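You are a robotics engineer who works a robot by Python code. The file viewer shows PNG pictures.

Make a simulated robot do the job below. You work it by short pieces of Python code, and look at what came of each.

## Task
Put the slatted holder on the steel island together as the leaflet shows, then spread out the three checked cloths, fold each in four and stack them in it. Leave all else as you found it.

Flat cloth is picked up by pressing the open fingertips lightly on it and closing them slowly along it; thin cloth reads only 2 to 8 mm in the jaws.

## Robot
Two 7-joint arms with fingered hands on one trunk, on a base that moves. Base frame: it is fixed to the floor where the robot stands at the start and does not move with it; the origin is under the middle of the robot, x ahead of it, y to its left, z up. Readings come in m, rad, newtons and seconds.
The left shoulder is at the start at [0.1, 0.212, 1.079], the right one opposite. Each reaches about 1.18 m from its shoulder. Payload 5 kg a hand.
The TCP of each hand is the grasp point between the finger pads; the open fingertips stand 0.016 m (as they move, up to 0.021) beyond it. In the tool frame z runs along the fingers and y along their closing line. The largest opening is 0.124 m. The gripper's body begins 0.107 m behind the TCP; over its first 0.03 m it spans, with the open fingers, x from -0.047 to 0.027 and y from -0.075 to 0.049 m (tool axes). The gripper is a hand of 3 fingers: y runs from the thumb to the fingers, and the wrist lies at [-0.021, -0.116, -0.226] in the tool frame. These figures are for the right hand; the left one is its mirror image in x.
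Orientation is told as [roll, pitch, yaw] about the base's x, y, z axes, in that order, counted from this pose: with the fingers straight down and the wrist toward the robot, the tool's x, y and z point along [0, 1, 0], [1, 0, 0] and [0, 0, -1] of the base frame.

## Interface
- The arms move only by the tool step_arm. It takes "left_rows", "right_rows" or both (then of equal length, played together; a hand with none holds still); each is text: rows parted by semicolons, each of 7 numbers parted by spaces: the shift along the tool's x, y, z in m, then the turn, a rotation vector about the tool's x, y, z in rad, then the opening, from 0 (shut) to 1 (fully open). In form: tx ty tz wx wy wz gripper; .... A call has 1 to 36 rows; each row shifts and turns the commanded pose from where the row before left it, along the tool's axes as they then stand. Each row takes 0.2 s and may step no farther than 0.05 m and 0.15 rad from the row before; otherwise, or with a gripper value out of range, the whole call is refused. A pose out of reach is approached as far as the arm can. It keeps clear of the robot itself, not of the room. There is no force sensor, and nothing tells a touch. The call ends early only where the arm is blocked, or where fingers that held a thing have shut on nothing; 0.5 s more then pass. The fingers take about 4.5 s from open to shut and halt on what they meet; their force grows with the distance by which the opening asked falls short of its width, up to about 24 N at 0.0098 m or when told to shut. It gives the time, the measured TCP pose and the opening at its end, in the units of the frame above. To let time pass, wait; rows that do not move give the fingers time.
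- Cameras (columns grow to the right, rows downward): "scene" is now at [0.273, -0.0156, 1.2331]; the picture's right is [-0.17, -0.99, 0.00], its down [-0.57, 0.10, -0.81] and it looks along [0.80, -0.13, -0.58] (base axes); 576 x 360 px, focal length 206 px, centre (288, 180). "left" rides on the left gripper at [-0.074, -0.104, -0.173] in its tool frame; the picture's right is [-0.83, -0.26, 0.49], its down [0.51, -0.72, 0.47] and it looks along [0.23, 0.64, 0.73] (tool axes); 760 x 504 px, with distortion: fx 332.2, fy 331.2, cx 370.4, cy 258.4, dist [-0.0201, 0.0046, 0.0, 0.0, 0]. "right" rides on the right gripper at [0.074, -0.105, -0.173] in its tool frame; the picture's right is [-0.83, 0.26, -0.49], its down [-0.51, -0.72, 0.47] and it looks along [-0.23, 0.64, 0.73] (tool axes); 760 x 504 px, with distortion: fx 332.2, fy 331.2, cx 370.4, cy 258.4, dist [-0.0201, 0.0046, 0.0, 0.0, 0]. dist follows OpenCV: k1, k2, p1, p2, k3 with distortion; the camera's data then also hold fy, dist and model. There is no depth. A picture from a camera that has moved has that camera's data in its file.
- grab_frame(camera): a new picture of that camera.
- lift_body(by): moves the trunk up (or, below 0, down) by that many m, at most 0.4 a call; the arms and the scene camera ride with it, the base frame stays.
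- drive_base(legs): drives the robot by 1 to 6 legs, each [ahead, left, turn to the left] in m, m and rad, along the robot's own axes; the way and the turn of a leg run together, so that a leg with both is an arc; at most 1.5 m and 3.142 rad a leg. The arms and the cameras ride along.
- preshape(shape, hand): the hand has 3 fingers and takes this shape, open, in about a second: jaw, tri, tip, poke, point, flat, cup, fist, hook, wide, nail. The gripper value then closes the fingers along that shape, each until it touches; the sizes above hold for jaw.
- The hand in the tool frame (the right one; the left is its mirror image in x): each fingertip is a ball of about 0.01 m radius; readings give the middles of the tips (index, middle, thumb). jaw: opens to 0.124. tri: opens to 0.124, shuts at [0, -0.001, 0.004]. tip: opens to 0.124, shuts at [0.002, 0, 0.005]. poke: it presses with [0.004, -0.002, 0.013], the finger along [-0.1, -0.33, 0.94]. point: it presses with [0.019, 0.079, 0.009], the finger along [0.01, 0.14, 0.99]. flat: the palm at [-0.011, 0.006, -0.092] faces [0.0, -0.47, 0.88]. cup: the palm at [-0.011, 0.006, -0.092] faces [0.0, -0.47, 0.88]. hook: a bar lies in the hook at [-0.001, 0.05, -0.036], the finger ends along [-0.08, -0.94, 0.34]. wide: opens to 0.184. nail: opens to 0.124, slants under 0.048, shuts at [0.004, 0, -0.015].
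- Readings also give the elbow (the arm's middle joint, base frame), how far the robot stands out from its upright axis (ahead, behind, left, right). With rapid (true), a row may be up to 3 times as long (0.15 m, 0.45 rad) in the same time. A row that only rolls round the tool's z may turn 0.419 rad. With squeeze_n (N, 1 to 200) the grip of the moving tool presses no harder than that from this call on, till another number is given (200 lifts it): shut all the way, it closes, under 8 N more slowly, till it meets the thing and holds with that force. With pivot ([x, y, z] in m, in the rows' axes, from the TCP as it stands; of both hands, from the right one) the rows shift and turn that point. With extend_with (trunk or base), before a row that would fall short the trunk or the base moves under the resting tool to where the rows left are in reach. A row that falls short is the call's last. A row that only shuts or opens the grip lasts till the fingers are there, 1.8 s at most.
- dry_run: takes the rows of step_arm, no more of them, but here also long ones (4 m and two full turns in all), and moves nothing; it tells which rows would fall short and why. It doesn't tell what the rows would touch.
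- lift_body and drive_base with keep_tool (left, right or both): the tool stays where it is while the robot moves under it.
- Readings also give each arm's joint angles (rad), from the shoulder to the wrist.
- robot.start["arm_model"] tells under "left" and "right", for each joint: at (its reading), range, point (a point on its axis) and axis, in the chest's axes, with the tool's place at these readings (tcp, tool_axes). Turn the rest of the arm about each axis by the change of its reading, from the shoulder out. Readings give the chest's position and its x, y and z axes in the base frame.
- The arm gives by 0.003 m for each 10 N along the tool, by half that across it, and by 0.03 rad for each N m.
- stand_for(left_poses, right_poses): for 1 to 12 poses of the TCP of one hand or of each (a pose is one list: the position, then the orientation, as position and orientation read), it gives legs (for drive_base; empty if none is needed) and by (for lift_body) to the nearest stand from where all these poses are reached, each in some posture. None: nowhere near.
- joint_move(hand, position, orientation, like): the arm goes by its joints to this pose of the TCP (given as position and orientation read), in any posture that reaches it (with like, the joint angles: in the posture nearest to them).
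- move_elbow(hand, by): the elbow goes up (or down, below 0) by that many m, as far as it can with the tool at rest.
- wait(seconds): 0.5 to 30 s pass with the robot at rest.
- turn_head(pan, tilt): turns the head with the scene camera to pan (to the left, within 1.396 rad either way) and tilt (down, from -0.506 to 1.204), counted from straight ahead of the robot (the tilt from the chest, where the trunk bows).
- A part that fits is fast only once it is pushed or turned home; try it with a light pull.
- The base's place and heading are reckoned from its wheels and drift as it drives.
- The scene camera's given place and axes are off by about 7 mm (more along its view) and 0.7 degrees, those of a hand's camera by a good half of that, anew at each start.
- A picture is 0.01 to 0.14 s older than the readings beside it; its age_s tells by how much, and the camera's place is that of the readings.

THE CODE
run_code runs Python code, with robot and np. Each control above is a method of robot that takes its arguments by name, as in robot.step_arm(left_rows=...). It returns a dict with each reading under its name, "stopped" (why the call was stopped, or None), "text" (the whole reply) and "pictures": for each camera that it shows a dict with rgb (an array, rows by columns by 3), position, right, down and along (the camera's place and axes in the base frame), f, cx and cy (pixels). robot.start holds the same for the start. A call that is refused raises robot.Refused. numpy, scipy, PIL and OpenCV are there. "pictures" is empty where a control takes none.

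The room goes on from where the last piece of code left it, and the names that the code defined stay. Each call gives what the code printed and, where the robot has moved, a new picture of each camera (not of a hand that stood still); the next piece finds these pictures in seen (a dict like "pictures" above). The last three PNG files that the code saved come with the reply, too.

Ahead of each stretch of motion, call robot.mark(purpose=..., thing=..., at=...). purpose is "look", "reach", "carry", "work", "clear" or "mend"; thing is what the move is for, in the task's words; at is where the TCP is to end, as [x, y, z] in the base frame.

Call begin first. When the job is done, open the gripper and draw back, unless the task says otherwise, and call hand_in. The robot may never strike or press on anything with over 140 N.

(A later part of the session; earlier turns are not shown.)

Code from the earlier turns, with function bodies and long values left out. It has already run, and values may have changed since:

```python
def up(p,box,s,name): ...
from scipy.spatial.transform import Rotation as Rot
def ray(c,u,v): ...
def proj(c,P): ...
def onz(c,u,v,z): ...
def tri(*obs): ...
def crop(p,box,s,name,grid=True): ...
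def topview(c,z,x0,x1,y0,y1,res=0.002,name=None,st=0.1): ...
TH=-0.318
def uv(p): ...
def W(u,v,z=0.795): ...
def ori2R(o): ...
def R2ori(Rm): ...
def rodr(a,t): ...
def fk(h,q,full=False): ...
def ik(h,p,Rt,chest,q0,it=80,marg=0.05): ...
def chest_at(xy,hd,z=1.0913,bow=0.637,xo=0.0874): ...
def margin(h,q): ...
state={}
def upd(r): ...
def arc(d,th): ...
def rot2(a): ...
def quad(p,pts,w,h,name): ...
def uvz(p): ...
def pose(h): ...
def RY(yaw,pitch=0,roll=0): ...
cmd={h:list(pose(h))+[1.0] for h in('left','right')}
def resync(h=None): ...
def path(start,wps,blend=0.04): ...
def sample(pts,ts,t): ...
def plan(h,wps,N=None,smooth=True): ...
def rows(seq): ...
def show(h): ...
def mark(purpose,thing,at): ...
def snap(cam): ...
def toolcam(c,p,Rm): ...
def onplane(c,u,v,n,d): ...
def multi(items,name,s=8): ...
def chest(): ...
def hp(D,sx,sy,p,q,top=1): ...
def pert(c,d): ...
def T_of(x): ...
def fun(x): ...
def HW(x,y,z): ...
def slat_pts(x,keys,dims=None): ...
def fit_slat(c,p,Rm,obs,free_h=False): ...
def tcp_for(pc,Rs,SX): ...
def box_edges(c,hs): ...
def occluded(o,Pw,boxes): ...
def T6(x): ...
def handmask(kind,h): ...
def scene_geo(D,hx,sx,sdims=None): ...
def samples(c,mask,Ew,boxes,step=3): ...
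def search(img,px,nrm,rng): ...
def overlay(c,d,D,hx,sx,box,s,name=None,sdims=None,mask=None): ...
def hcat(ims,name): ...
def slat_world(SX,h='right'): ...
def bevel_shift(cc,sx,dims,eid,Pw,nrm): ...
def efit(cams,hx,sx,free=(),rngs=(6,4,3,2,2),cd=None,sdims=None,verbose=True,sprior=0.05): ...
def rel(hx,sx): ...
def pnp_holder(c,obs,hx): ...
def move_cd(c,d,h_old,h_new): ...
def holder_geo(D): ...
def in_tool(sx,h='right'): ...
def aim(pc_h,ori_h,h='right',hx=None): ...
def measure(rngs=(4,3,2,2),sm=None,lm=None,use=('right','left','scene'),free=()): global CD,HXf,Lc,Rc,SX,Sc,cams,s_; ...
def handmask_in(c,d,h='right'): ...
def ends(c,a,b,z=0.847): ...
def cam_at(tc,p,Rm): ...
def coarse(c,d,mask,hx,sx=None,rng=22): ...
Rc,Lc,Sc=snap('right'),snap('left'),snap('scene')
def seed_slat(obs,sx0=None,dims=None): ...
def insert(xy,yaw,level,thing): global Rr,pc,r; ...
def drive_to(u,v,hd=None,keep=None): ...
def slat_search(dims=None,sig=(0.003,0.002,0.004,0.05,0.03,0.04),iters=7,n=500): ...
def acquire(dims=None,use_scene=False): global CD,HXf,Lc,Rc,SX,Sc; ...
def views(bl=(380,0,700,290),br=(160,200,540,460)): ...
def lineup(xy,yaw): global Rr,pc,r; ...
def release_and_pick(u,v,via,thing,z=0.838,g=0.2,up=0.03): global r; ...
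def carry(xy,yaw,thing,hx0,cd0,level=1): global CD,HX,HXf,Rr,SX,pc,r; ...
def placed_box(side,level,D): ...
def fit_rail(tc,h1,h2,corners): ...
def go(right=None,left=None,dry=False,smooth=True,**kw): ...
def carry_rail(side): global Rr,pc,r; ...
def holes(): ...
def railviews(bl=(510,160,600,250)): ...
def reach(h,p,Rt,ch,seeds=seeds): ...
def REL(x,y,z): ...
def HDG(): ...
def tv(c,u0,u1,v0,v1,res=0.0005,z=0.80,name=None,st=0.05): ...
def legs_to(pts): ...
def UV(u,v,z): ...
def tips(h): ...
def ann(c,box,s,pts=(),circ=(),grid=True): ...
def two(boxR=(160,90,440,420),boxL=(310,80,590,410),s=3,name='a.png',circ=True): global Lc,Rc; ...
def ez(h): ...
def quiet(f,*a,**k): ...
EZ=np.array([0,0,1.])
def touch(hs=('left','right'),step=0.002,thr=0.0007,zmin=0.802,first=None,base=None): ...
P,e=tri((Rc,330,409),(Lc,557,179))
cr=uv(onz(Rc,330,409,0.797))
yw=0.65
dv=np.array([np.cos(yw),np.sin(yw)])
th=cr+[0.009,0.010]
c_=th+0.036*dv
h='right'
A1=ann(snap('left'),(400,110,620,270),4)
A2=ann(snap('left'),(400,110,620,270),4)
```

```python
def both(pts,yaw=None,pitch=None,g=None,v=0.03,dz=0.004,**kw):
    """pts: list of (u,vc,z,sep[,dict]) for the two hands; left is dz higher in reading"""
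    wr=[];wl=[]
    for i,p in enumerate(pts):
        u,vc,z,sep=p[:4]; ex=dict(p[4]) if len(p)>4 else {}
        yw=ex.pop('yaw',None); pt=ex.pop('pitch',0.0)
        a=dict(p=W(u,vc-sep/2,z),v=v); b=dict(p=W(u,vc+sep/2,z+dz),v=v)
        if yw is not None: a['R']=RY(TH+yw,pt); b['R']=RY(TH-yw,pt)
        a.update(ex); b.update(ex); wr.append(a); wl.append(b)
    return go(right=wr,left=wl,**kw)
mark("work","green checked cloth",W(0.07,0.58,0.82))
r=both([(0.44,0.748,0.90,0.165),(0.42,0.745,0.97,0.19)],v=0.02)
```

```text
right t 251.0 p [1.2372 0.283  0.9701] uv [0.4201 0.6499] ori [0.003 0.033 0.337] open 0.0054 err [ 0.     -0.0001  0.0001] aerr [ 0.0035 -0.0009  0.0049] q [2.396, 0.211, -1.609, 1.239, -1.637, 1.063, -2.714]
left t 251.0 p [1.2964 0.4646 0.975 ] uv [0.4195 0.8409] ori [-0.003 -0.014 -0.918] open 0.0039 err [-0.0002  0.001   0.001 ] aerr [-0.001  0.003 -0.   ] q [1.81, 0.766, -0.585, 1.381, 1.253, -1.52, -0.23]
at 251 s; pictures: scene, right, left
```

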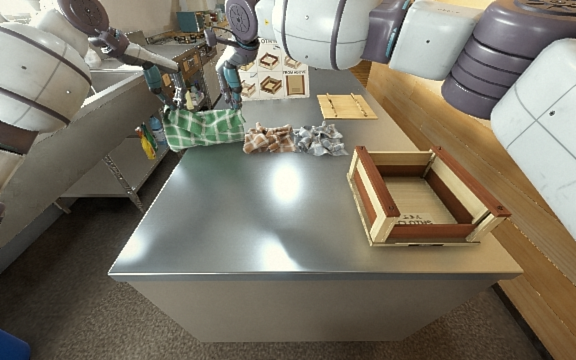

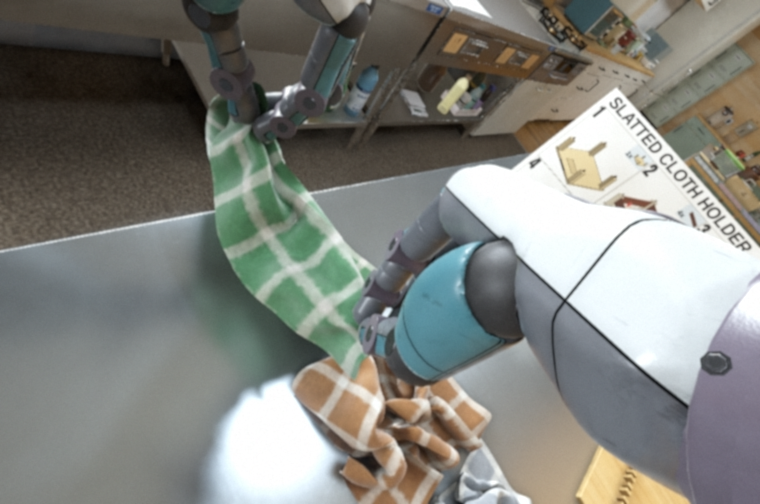

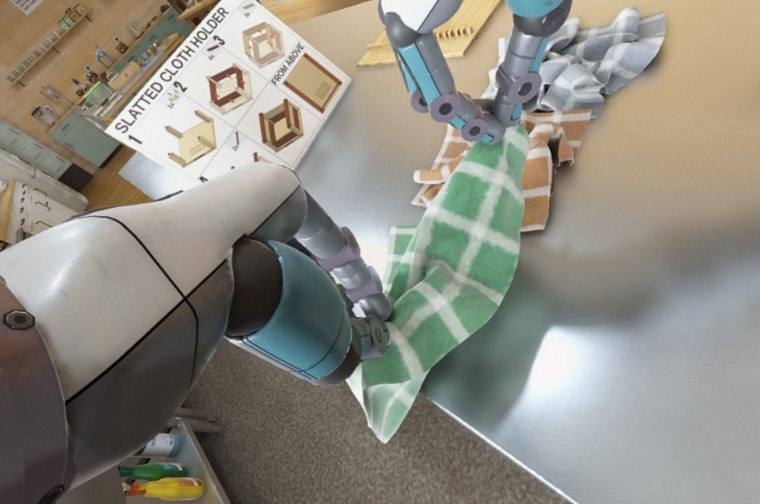

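```python
two(boxR=(180,70,420,400),boxL=(320,100,560,450),circ=False,name='b.png')
crop(snap('scene'),(130,50,290,170),8,'a.png')
```

```text
at 251 s; pictures: b.png, a.png
```

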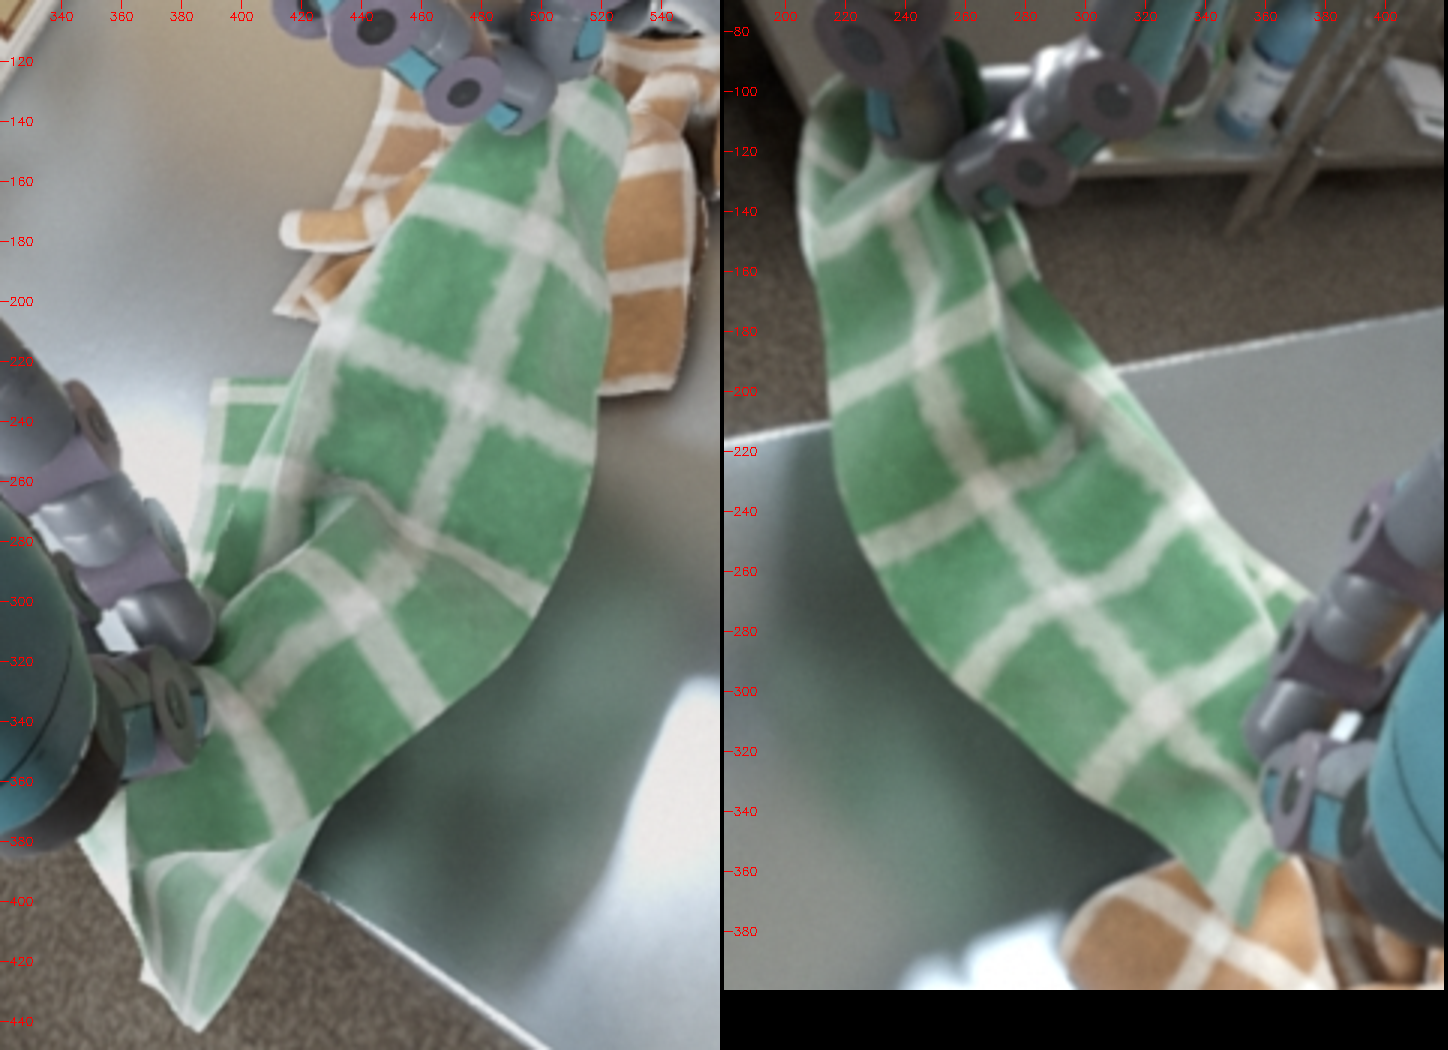

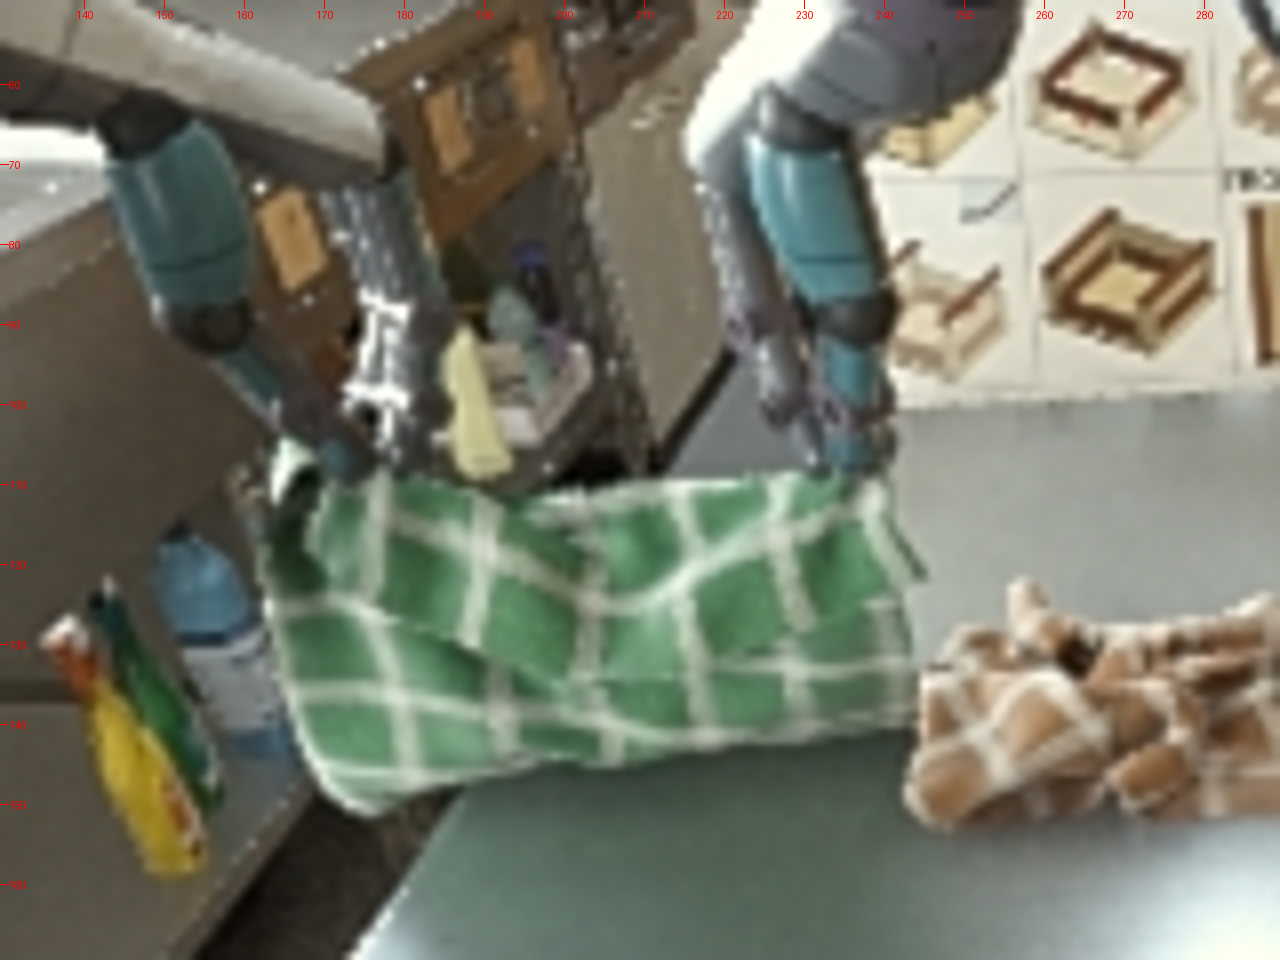

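```python
pts=[(0.38,0.74,1.05,0.205),(0.35,0.68,1.075,0.21),(0.355,0.59,1.07,0.21),(0.33,0.58,1.04,0.21),(0.24,0.58,0.965,0.21),(0.16,0.58,0.905,0.21)]
d=both(pts,v=0.024,dry=True)
if 'every row' in d['text']:
    r=both(pts,v=0.024)
    print(uvz(state['left_elbow']),uvz(state['right_elbow']))
    crop(snap('scene'),(130,100,370,290),6,'a.png')
```

```text
22 every row is in reach
right t 256.3 p [0.9352 0.198  0.9052] uv [0.1598 0.4748] ori [0.006 0.035 0.337] open 0.0054 err [-0.0003 -0.0002  0.0002] aerr [0.0057 0.002  0.0048] q [2.412, 0.78, -1.665, 2.197, -1.876, 1.094, -2.271]
left t 256.3 p [1.0002 0.3985 0.9106] uv [0.1588 0.6855] ori [-0.002 -0.017 -0.916] open 0.0039 err [-0.001   0.0009  0.0016] aerr [-0.0028  0.0004  0.002 ] q [1.463, 0.979, -0.525, 2.262, 1.218, -1.499, 0.389]
[-0.1474  1.0843  0.9102] [-0.021  -0.0384  1.149 ]
at 257 s; pictures: scene, right, left, a.png
```

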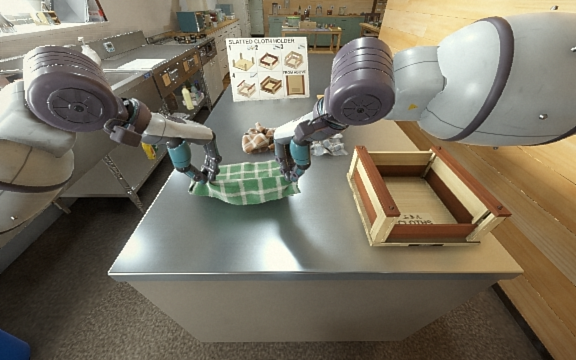

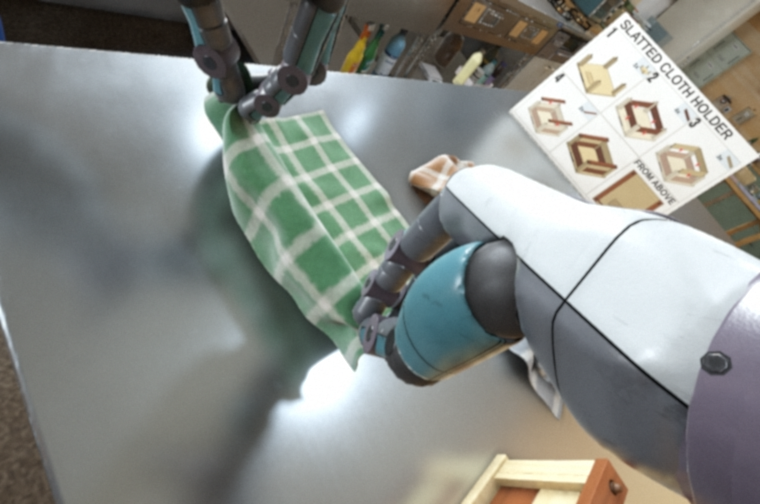

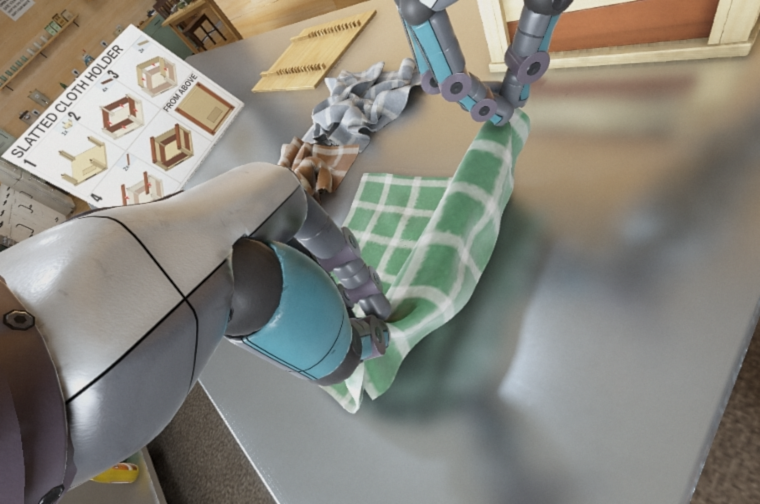

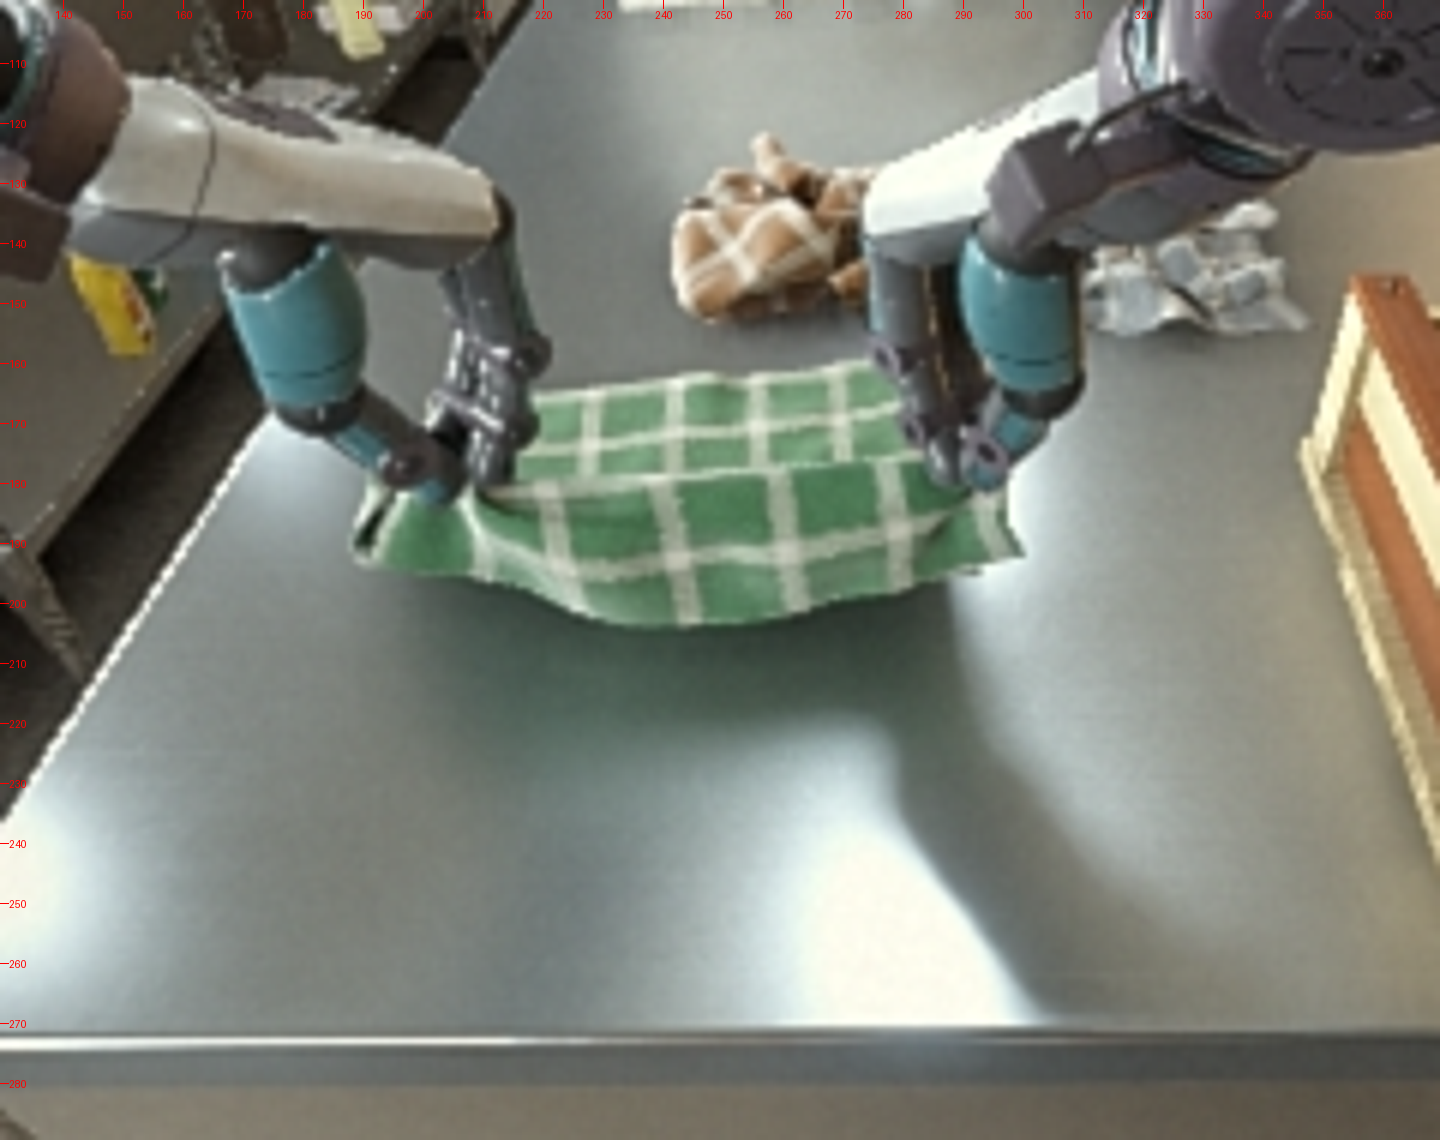

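```python
Rc,Lc,Sc=seen['right'],seen['left'],seen['scene']
print('FL',uvz(onz(Rc,324,110.5,0.796)),'FR',uvz(onz(Lc,363,172.5,0.796)))
hcat([ann(Lc,(310,90,550,430),3),ann(Rc,(190,60,430,400),3)],'b.png')
hcat([tv(Lc,0.05,0.45,0.40,0.80,0.0005,z=0.796),tv(Rc,0.05,0.45,0.40,0.80,0.0005,z=0.796)],'c.png')
```

```text
FL [0.3381 0.7706 0.796 ] FR [0.4025 0.5002 0.796 ]
at 257 s; pictures: b.png, c.png
```

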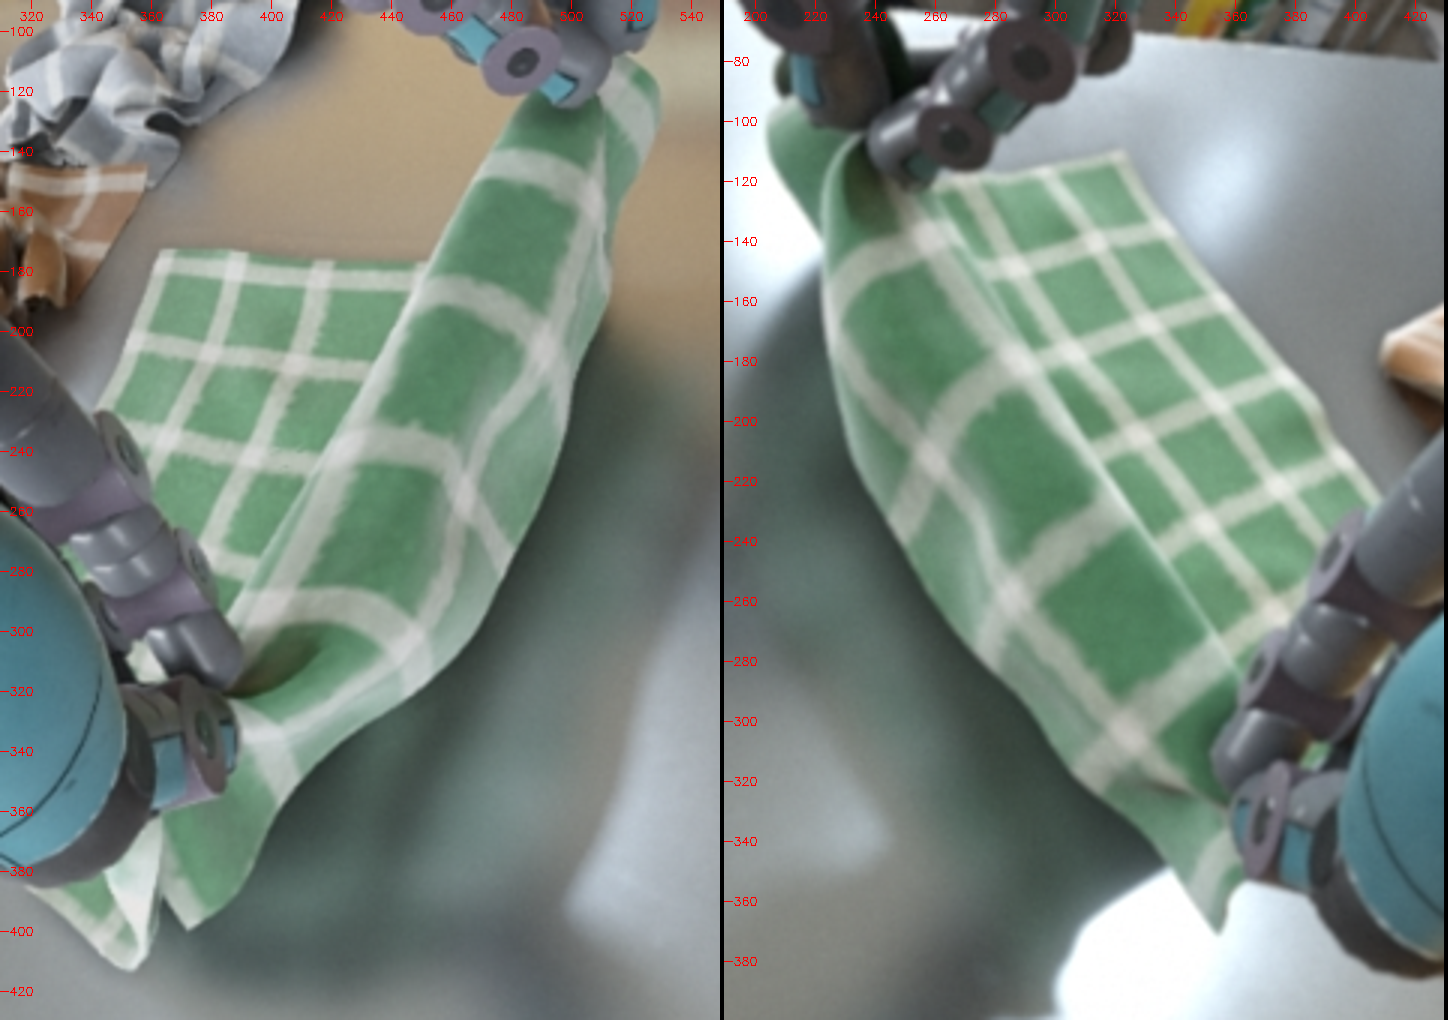

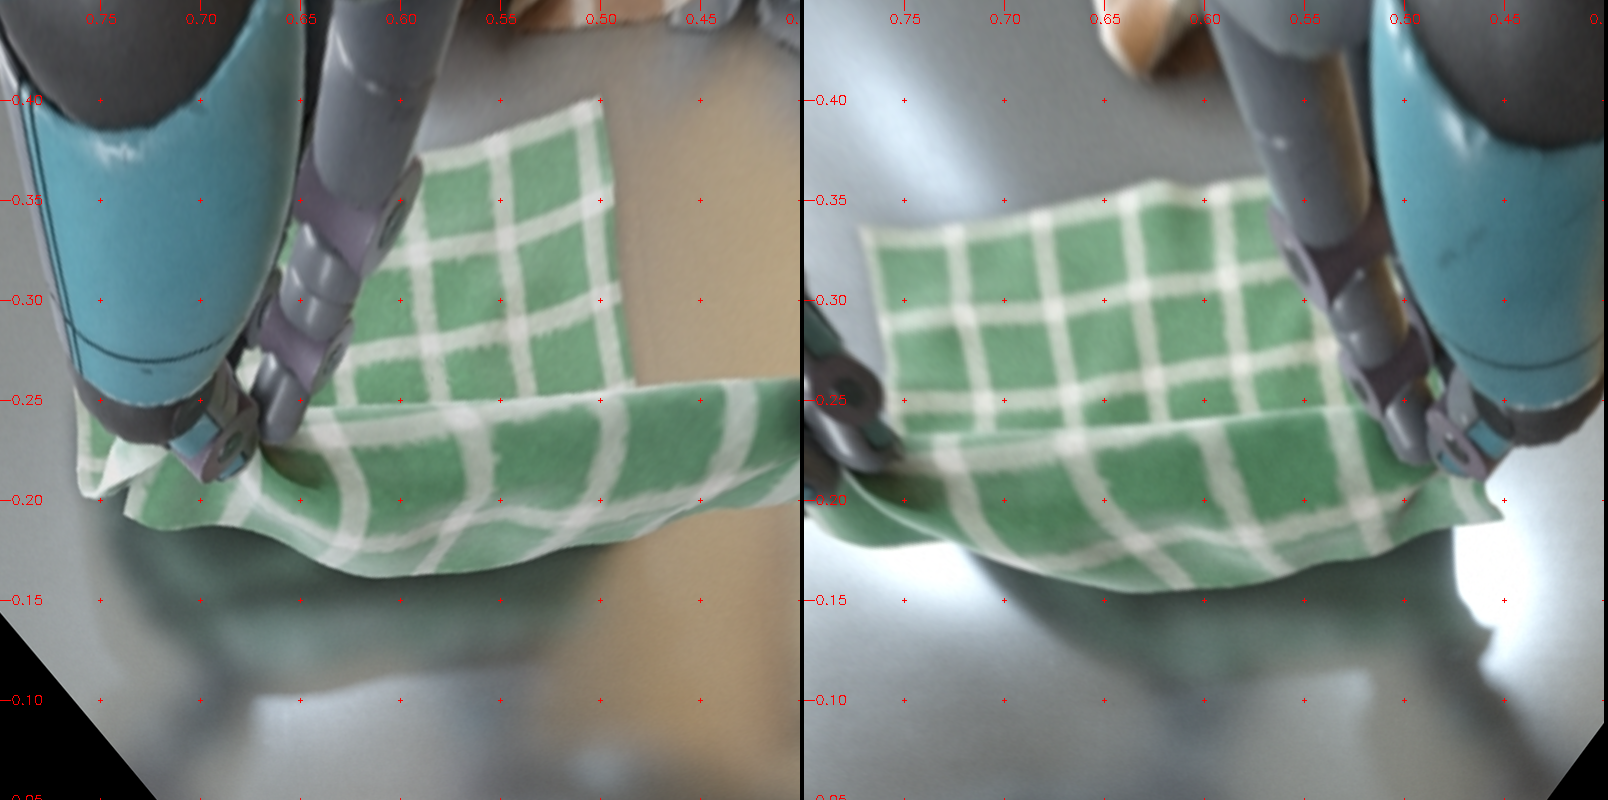

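```python
def RL(pts,**kw):
    wr=[];wl=[]
    for p in pts:
        (ur,vr,zr),(ul,vl,zl)=p[0],p[1]; ex=p[2] if len(p)>2 else {}
        er=dict(ex); el=dict(ex)
        for k in list(ex):
            if k.endswith('_r'): er[k[:-2]]=ex[k]
            if k.endswith('_l'): el[k[:-2]]=ex[k]
        er={k:v for k,v in er.items() if not k.endswith(('_r','_l'))}; el={k:v for k,v in el.items() if not k.endswith(('_r','_l'))}
        wr.append(dict(p=W(ur,vr,zr),**er)); wl.append(dict(p=W(ul,vl,zl),**el))
    return go(right=wr,left=wl,**kw)
r=RL([((0.125,0.482,0.895),(0.145,0.691,0.90),dict(n=3)),((0.125,0.482,0.875),(0.145,0.691,0.879),dict(n=2)),((0.165,0.482,0.84),(0.185,0.691,0.844),dict(n=4)),((0.168,0.482,0.826),(0.188,0.691,0.83),dict(n=2))],smooth=False)
Rc,Lc,Sc=snap('right'),snap('left'),snap('scene')
crop(Sc,(130,100,370,290),6,'a.png')
```

```text
right t 259.6 p [0.9445 0.2026 0.8266] uv [0.1672 0.482 ] ori [0.    0.033 0.328] open 0.0054 err [-0.0008  0.0003  0.0006] aerr [ 0.0006 -0.0019 -0.004 ] q [2.297, 0.756, -1.723, 2.185, -2.056, 1.047, -2.21]
left t 259.6 p [1.0286 0.3957 0.8309] uv [0.1867 0.6917] ori [-0.002 -0.017 -0.916] open 0.0039 err [-0.001   0.0011  0.0009] aerr [-0.0028  0.0004  0.002 ] q [1.335, 0.974, -0.565, 2.196, 1.108, -1.37, 0.309]
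at 260 s; pictures: scene, right, left, a.png
```

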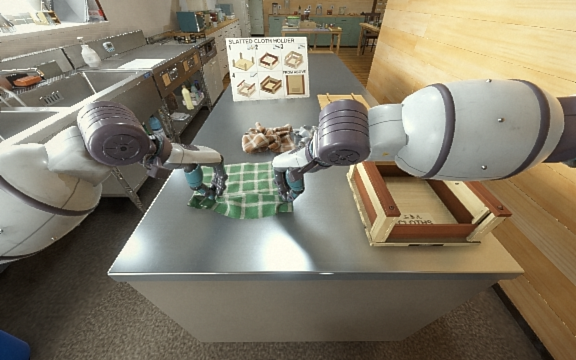

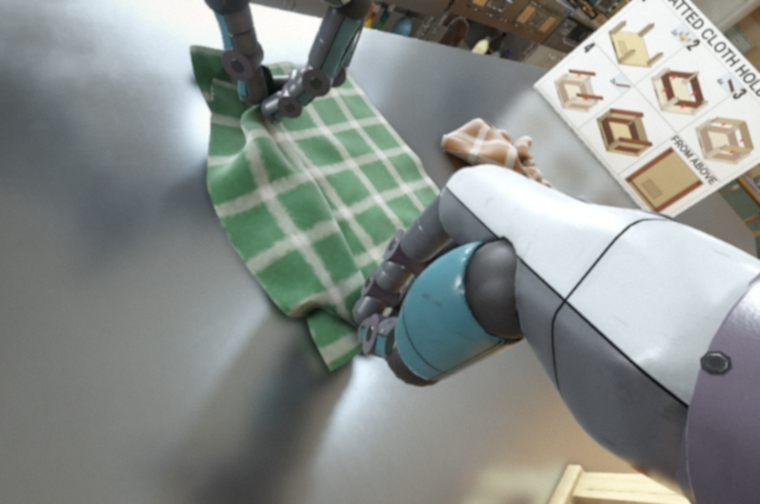

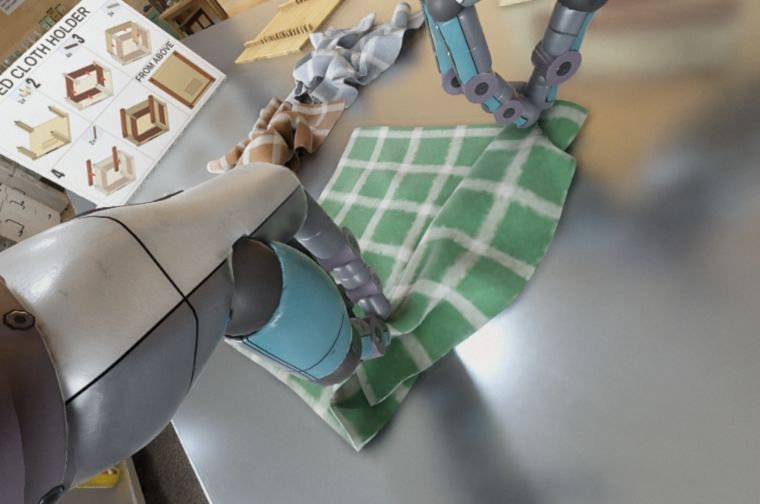

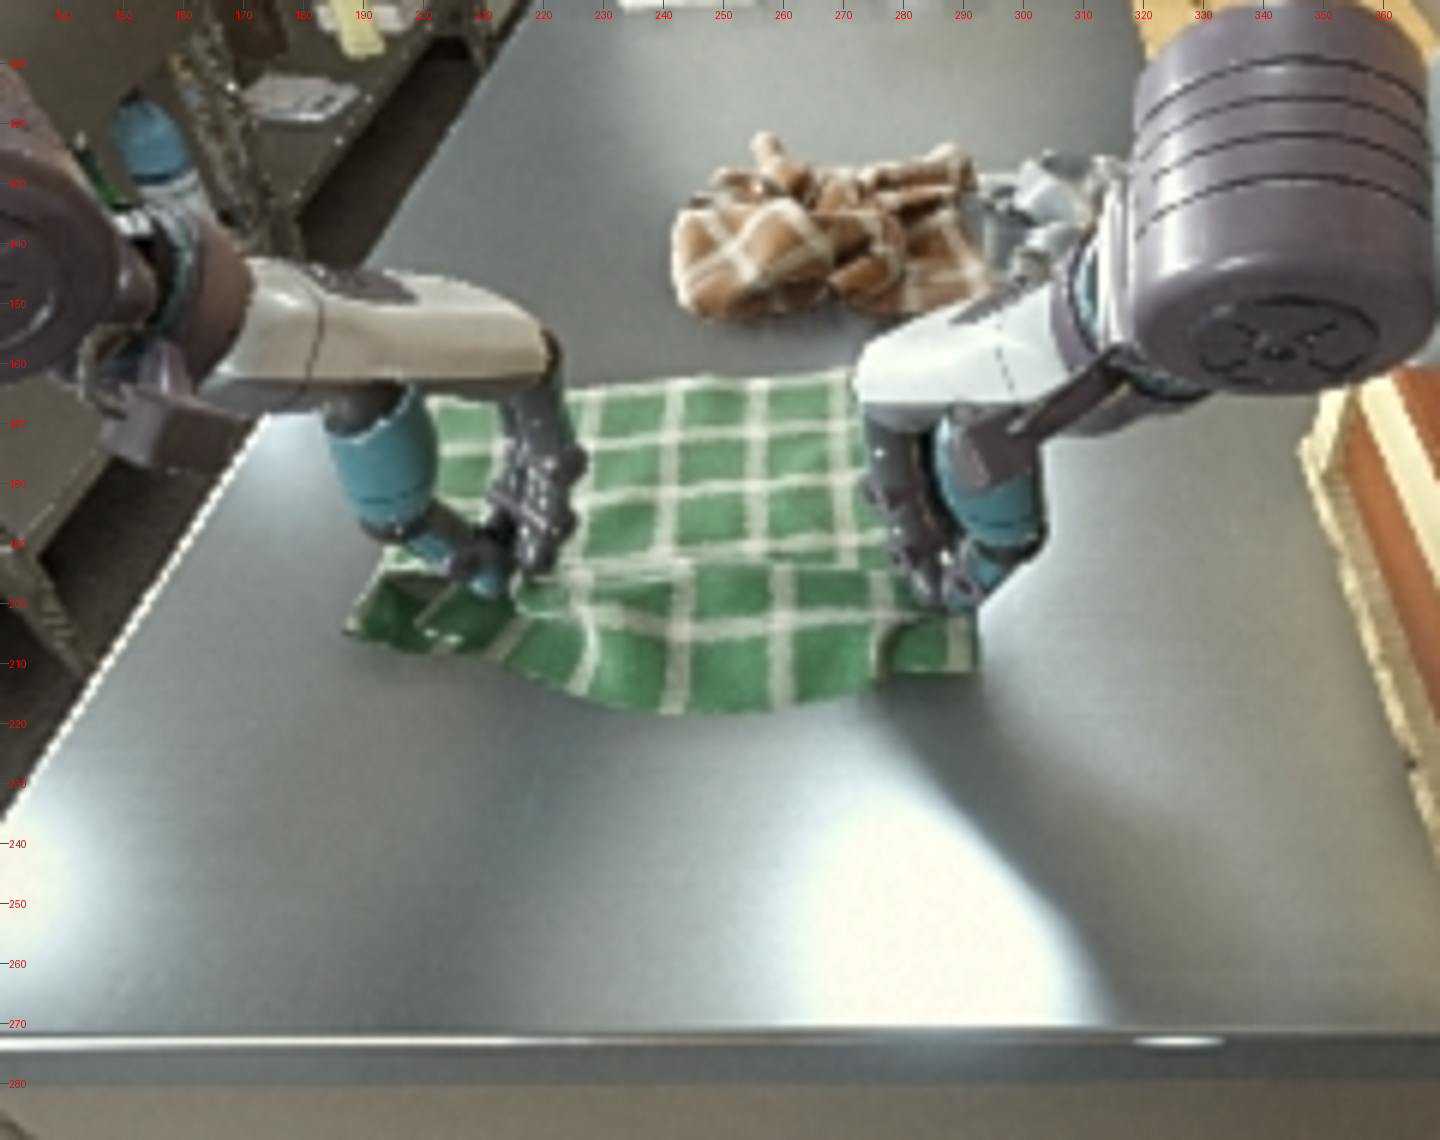

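```python
def tvs(u0=0.0,u1=0.44,v0=0.40,v1=0.84,res=0.0007,name='c.png',z=0.796):
    global Rc,Lc,Sc
    Rc,Lc,Sc=snap('right'),snap('left'),snap('scene')
    hcat([tv(c,u0,u1,v0,v1,res,z=z) for c in (Lc,Rc,Sc)],name)
tvs(name='a.png')
r=RL([((0.122,0.480,0.825),(0.130,0.690,0.829),dict(n=6))])
tvs()
```

```text
right t 261.4 p [0.9002 0.2151 0.8255] uv [0.1212 0.4801] ori [0.    0.031 0.328] open 0.0054 err [-0.0008  0.0003  0.0005] aerr [ 0.0013 -0.0038 -0.004 ] q [2.295, 0.78, -1.726, 2.299, -2.105, 1.089, -2.121]
left t 261.4 p [0.9729 0.4129 0.8296] uv [0.1284 0.6907] ori [-0.002 -0.017 -0.916] open 0.0039 err [-0.0013  0.0011  0.0006] aerr [-0.0028  0.0004  0.002 ] q [1.251, 1.059, -0.522, 2.34, 1.11, -1.347, 0.389]
at 261 s; pictures: scene, right, left, a.png, c.png
```

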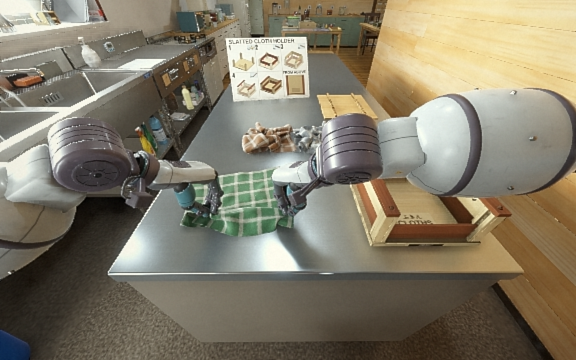

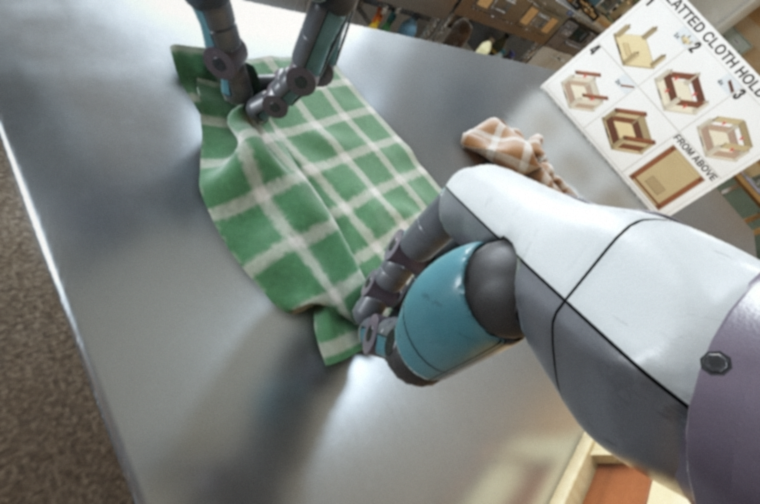

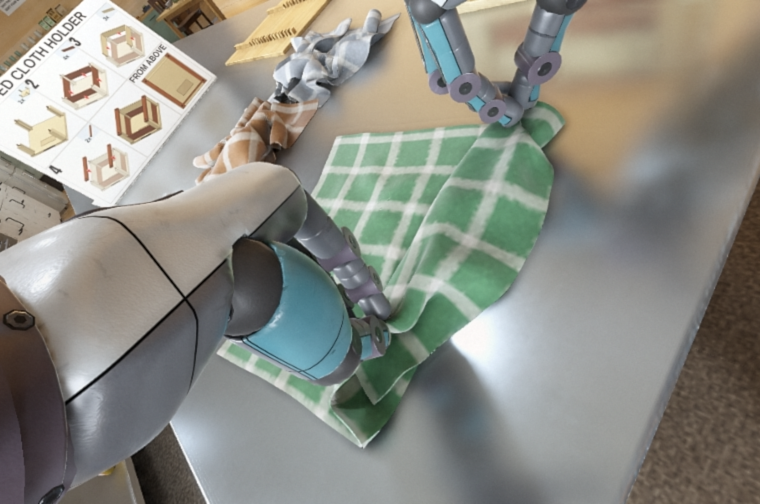

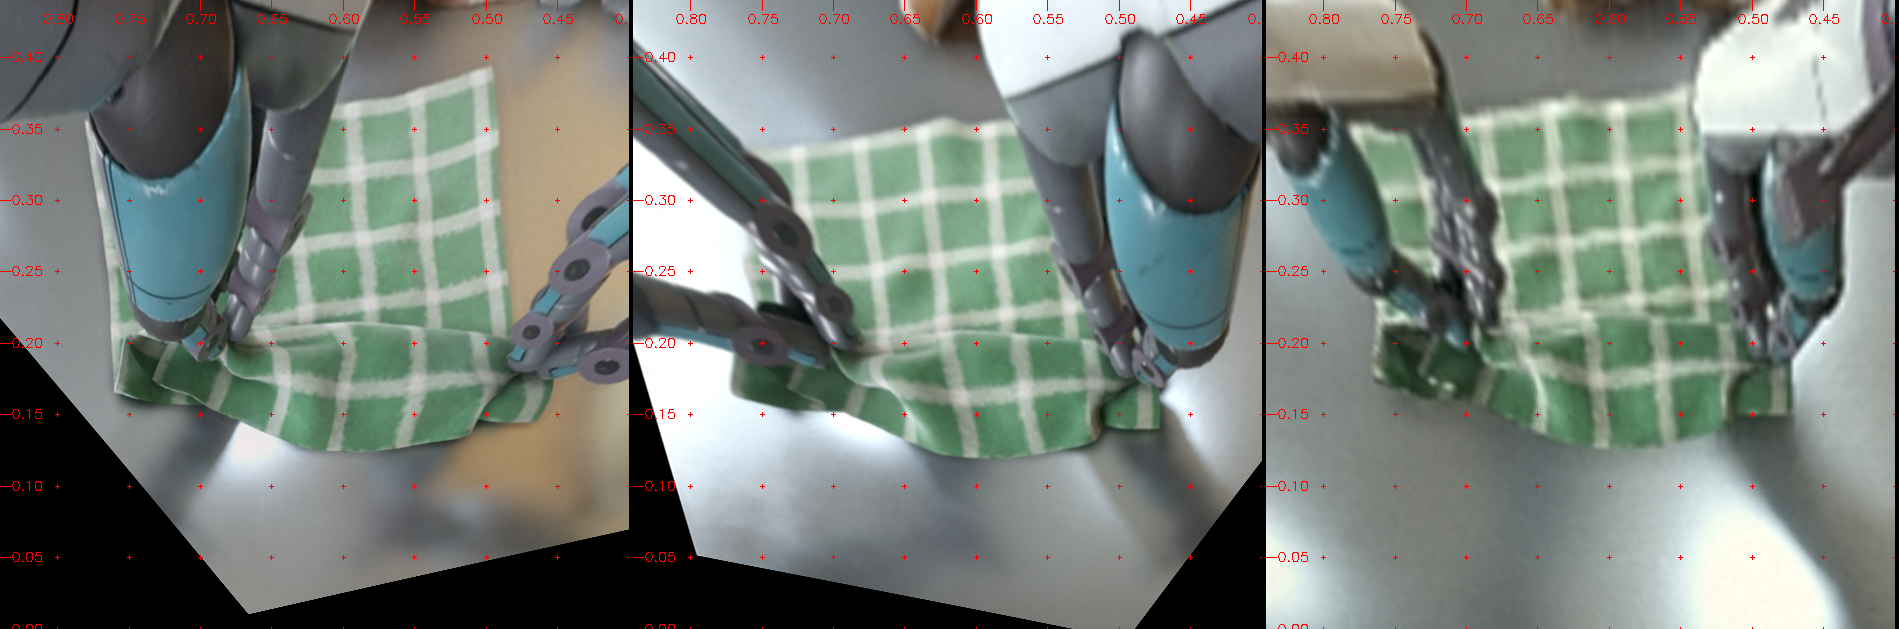

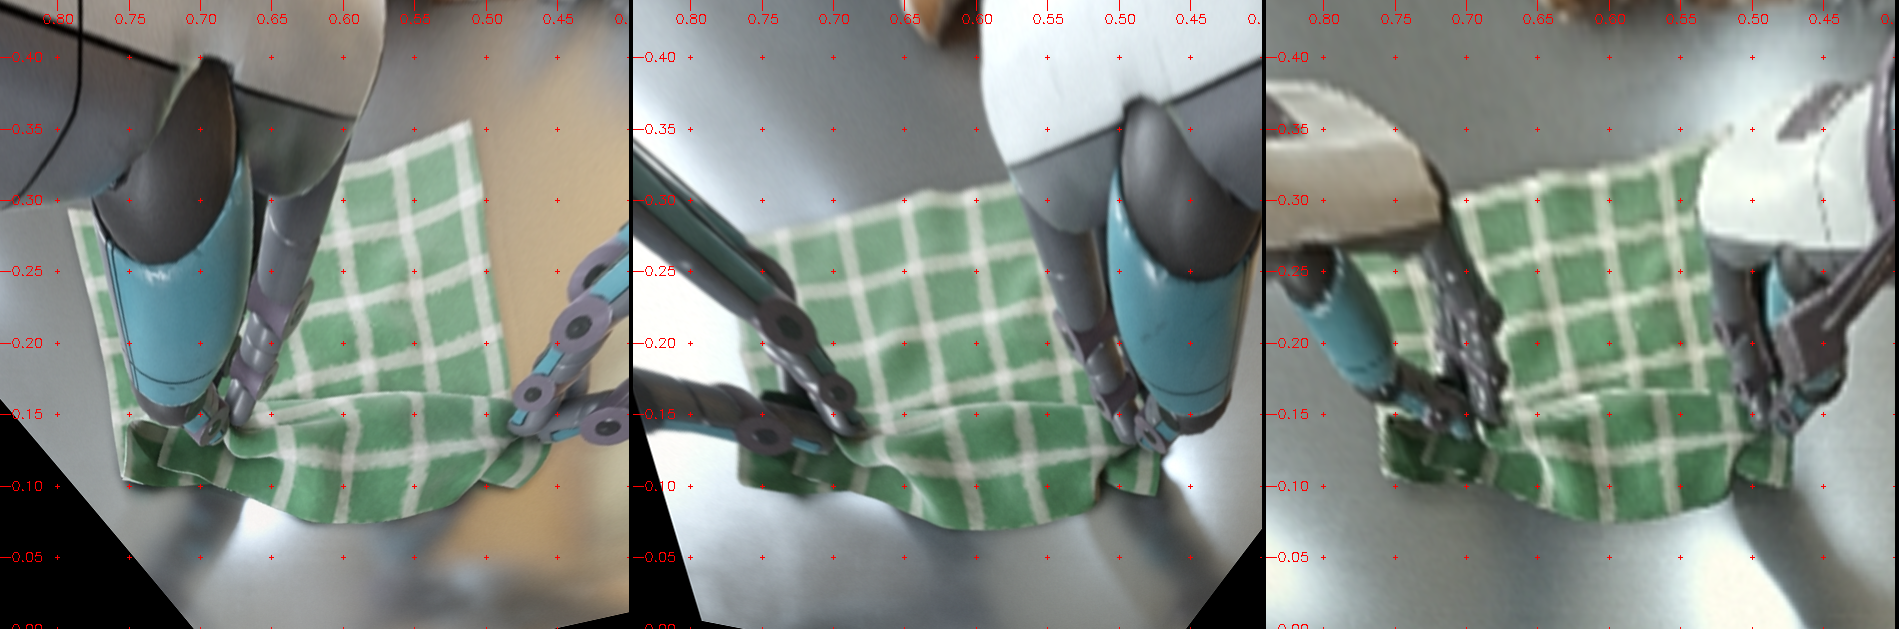

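```python
pts=[((0.115,0.479,0.862),(0.112,0.688,0.88),dict(n=4)),((0.105,0.477,0.862),(0.098,0.686,0.878),dict(n=1)),((0.082,0.474,0.826),(0.068,0.683,0.830),dict(n=5))]
d=RL(pts,dry=True)
if 'every row' in d['text']:
    r=RL(pts); tvs(u0=-0.04,u1=0.40)
```

```text
10 every row is in reach
right t 264.4 p [0.8596 0.2221 0.8265] uv [0.0804 0.474 ] ori [0.    0.033 0.328] open 0.0054 err [-0.0015  0.0005  0.0005] aerr [ 0.0006 -0.0019 -0.004 ] q [2.29, 0.808, -1.723, 2.396, -2.138, 1.133, -2.054]
left t 264.4 p [0.9119 0.4262 0.8304] uv [0.0663 0.6842] ori [-0.002 -0.017 -0.916] open 0.0039 err [-0.0012  0.0017  0.0004] aerr [-0.0028  0.0004  0.002 ] q [1.164, 1.145, -0.476, 2.489, 1.101, -1.325, 0.487]
at 264 s; pictures: scene, right, left, c.png
```

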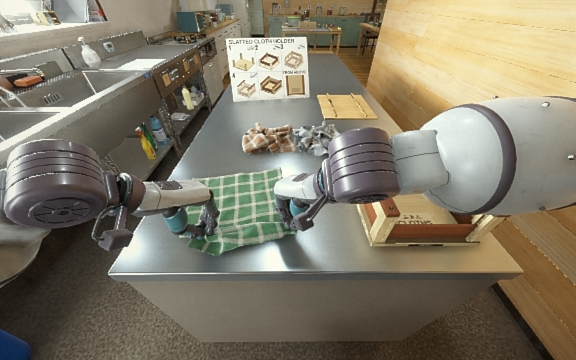

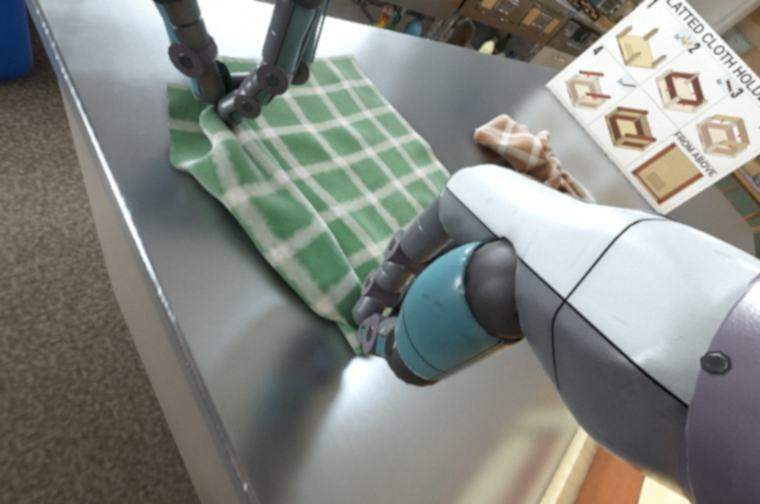

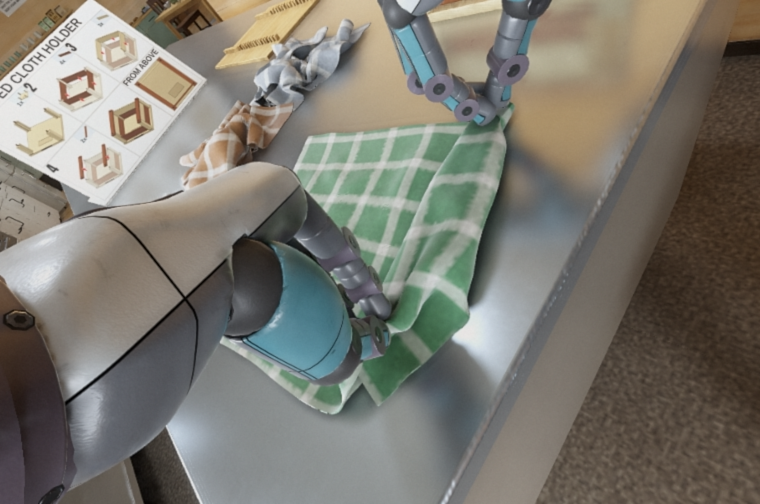

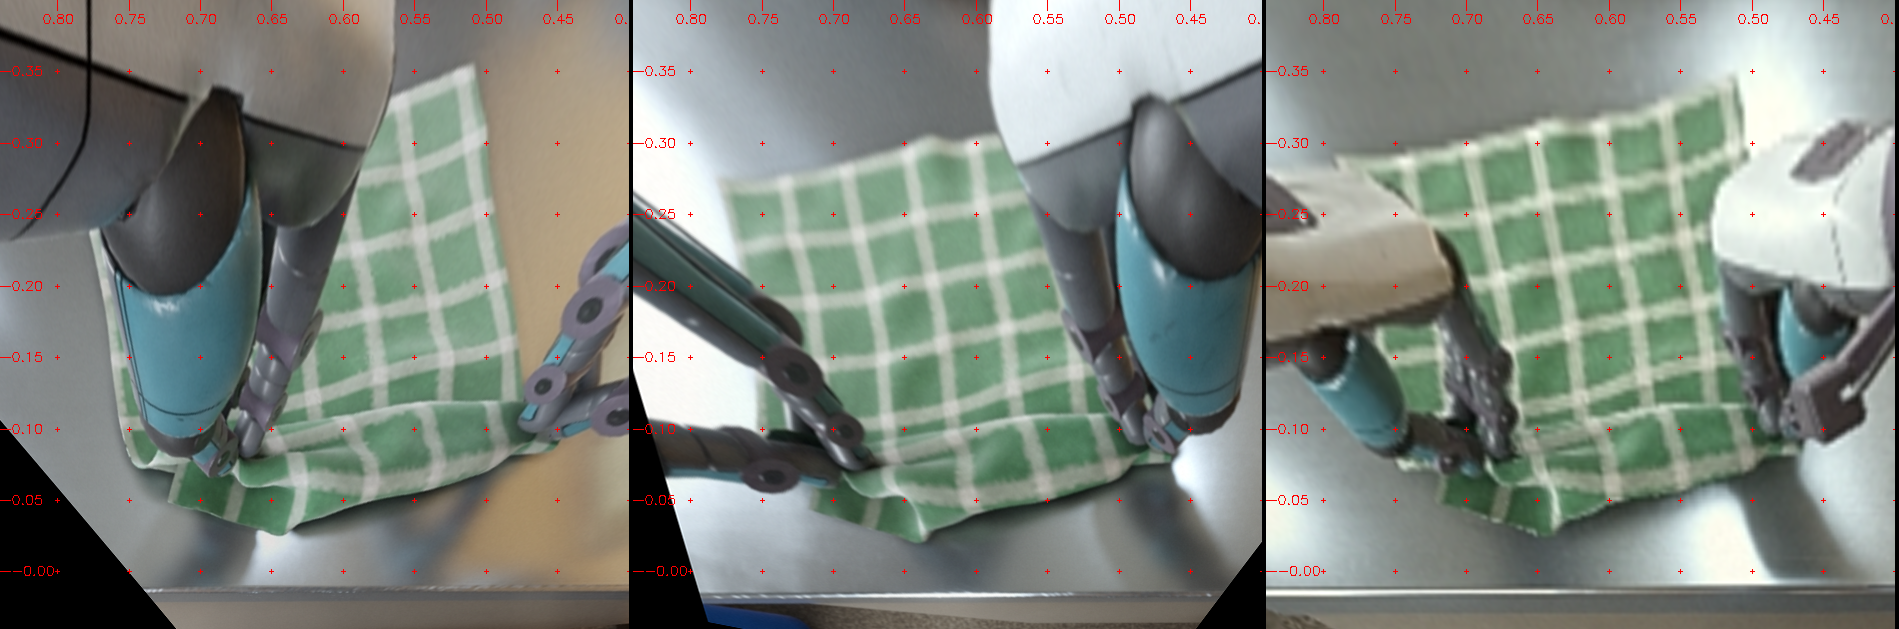

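```python
hcat([ann(Lc,(410,70,560,220),6),ann(Lc,(290,290,440,440),6)],'a.png')
hcat([ann(Rc,(150,50,300,200),6),ann(Rc,(270,240,420,390),6)],'b.png')
crop(Sc,(160,150,330,280),8,'c.png')
```

```text
at 264 s; pictures: a.png, b.png, c.png
```

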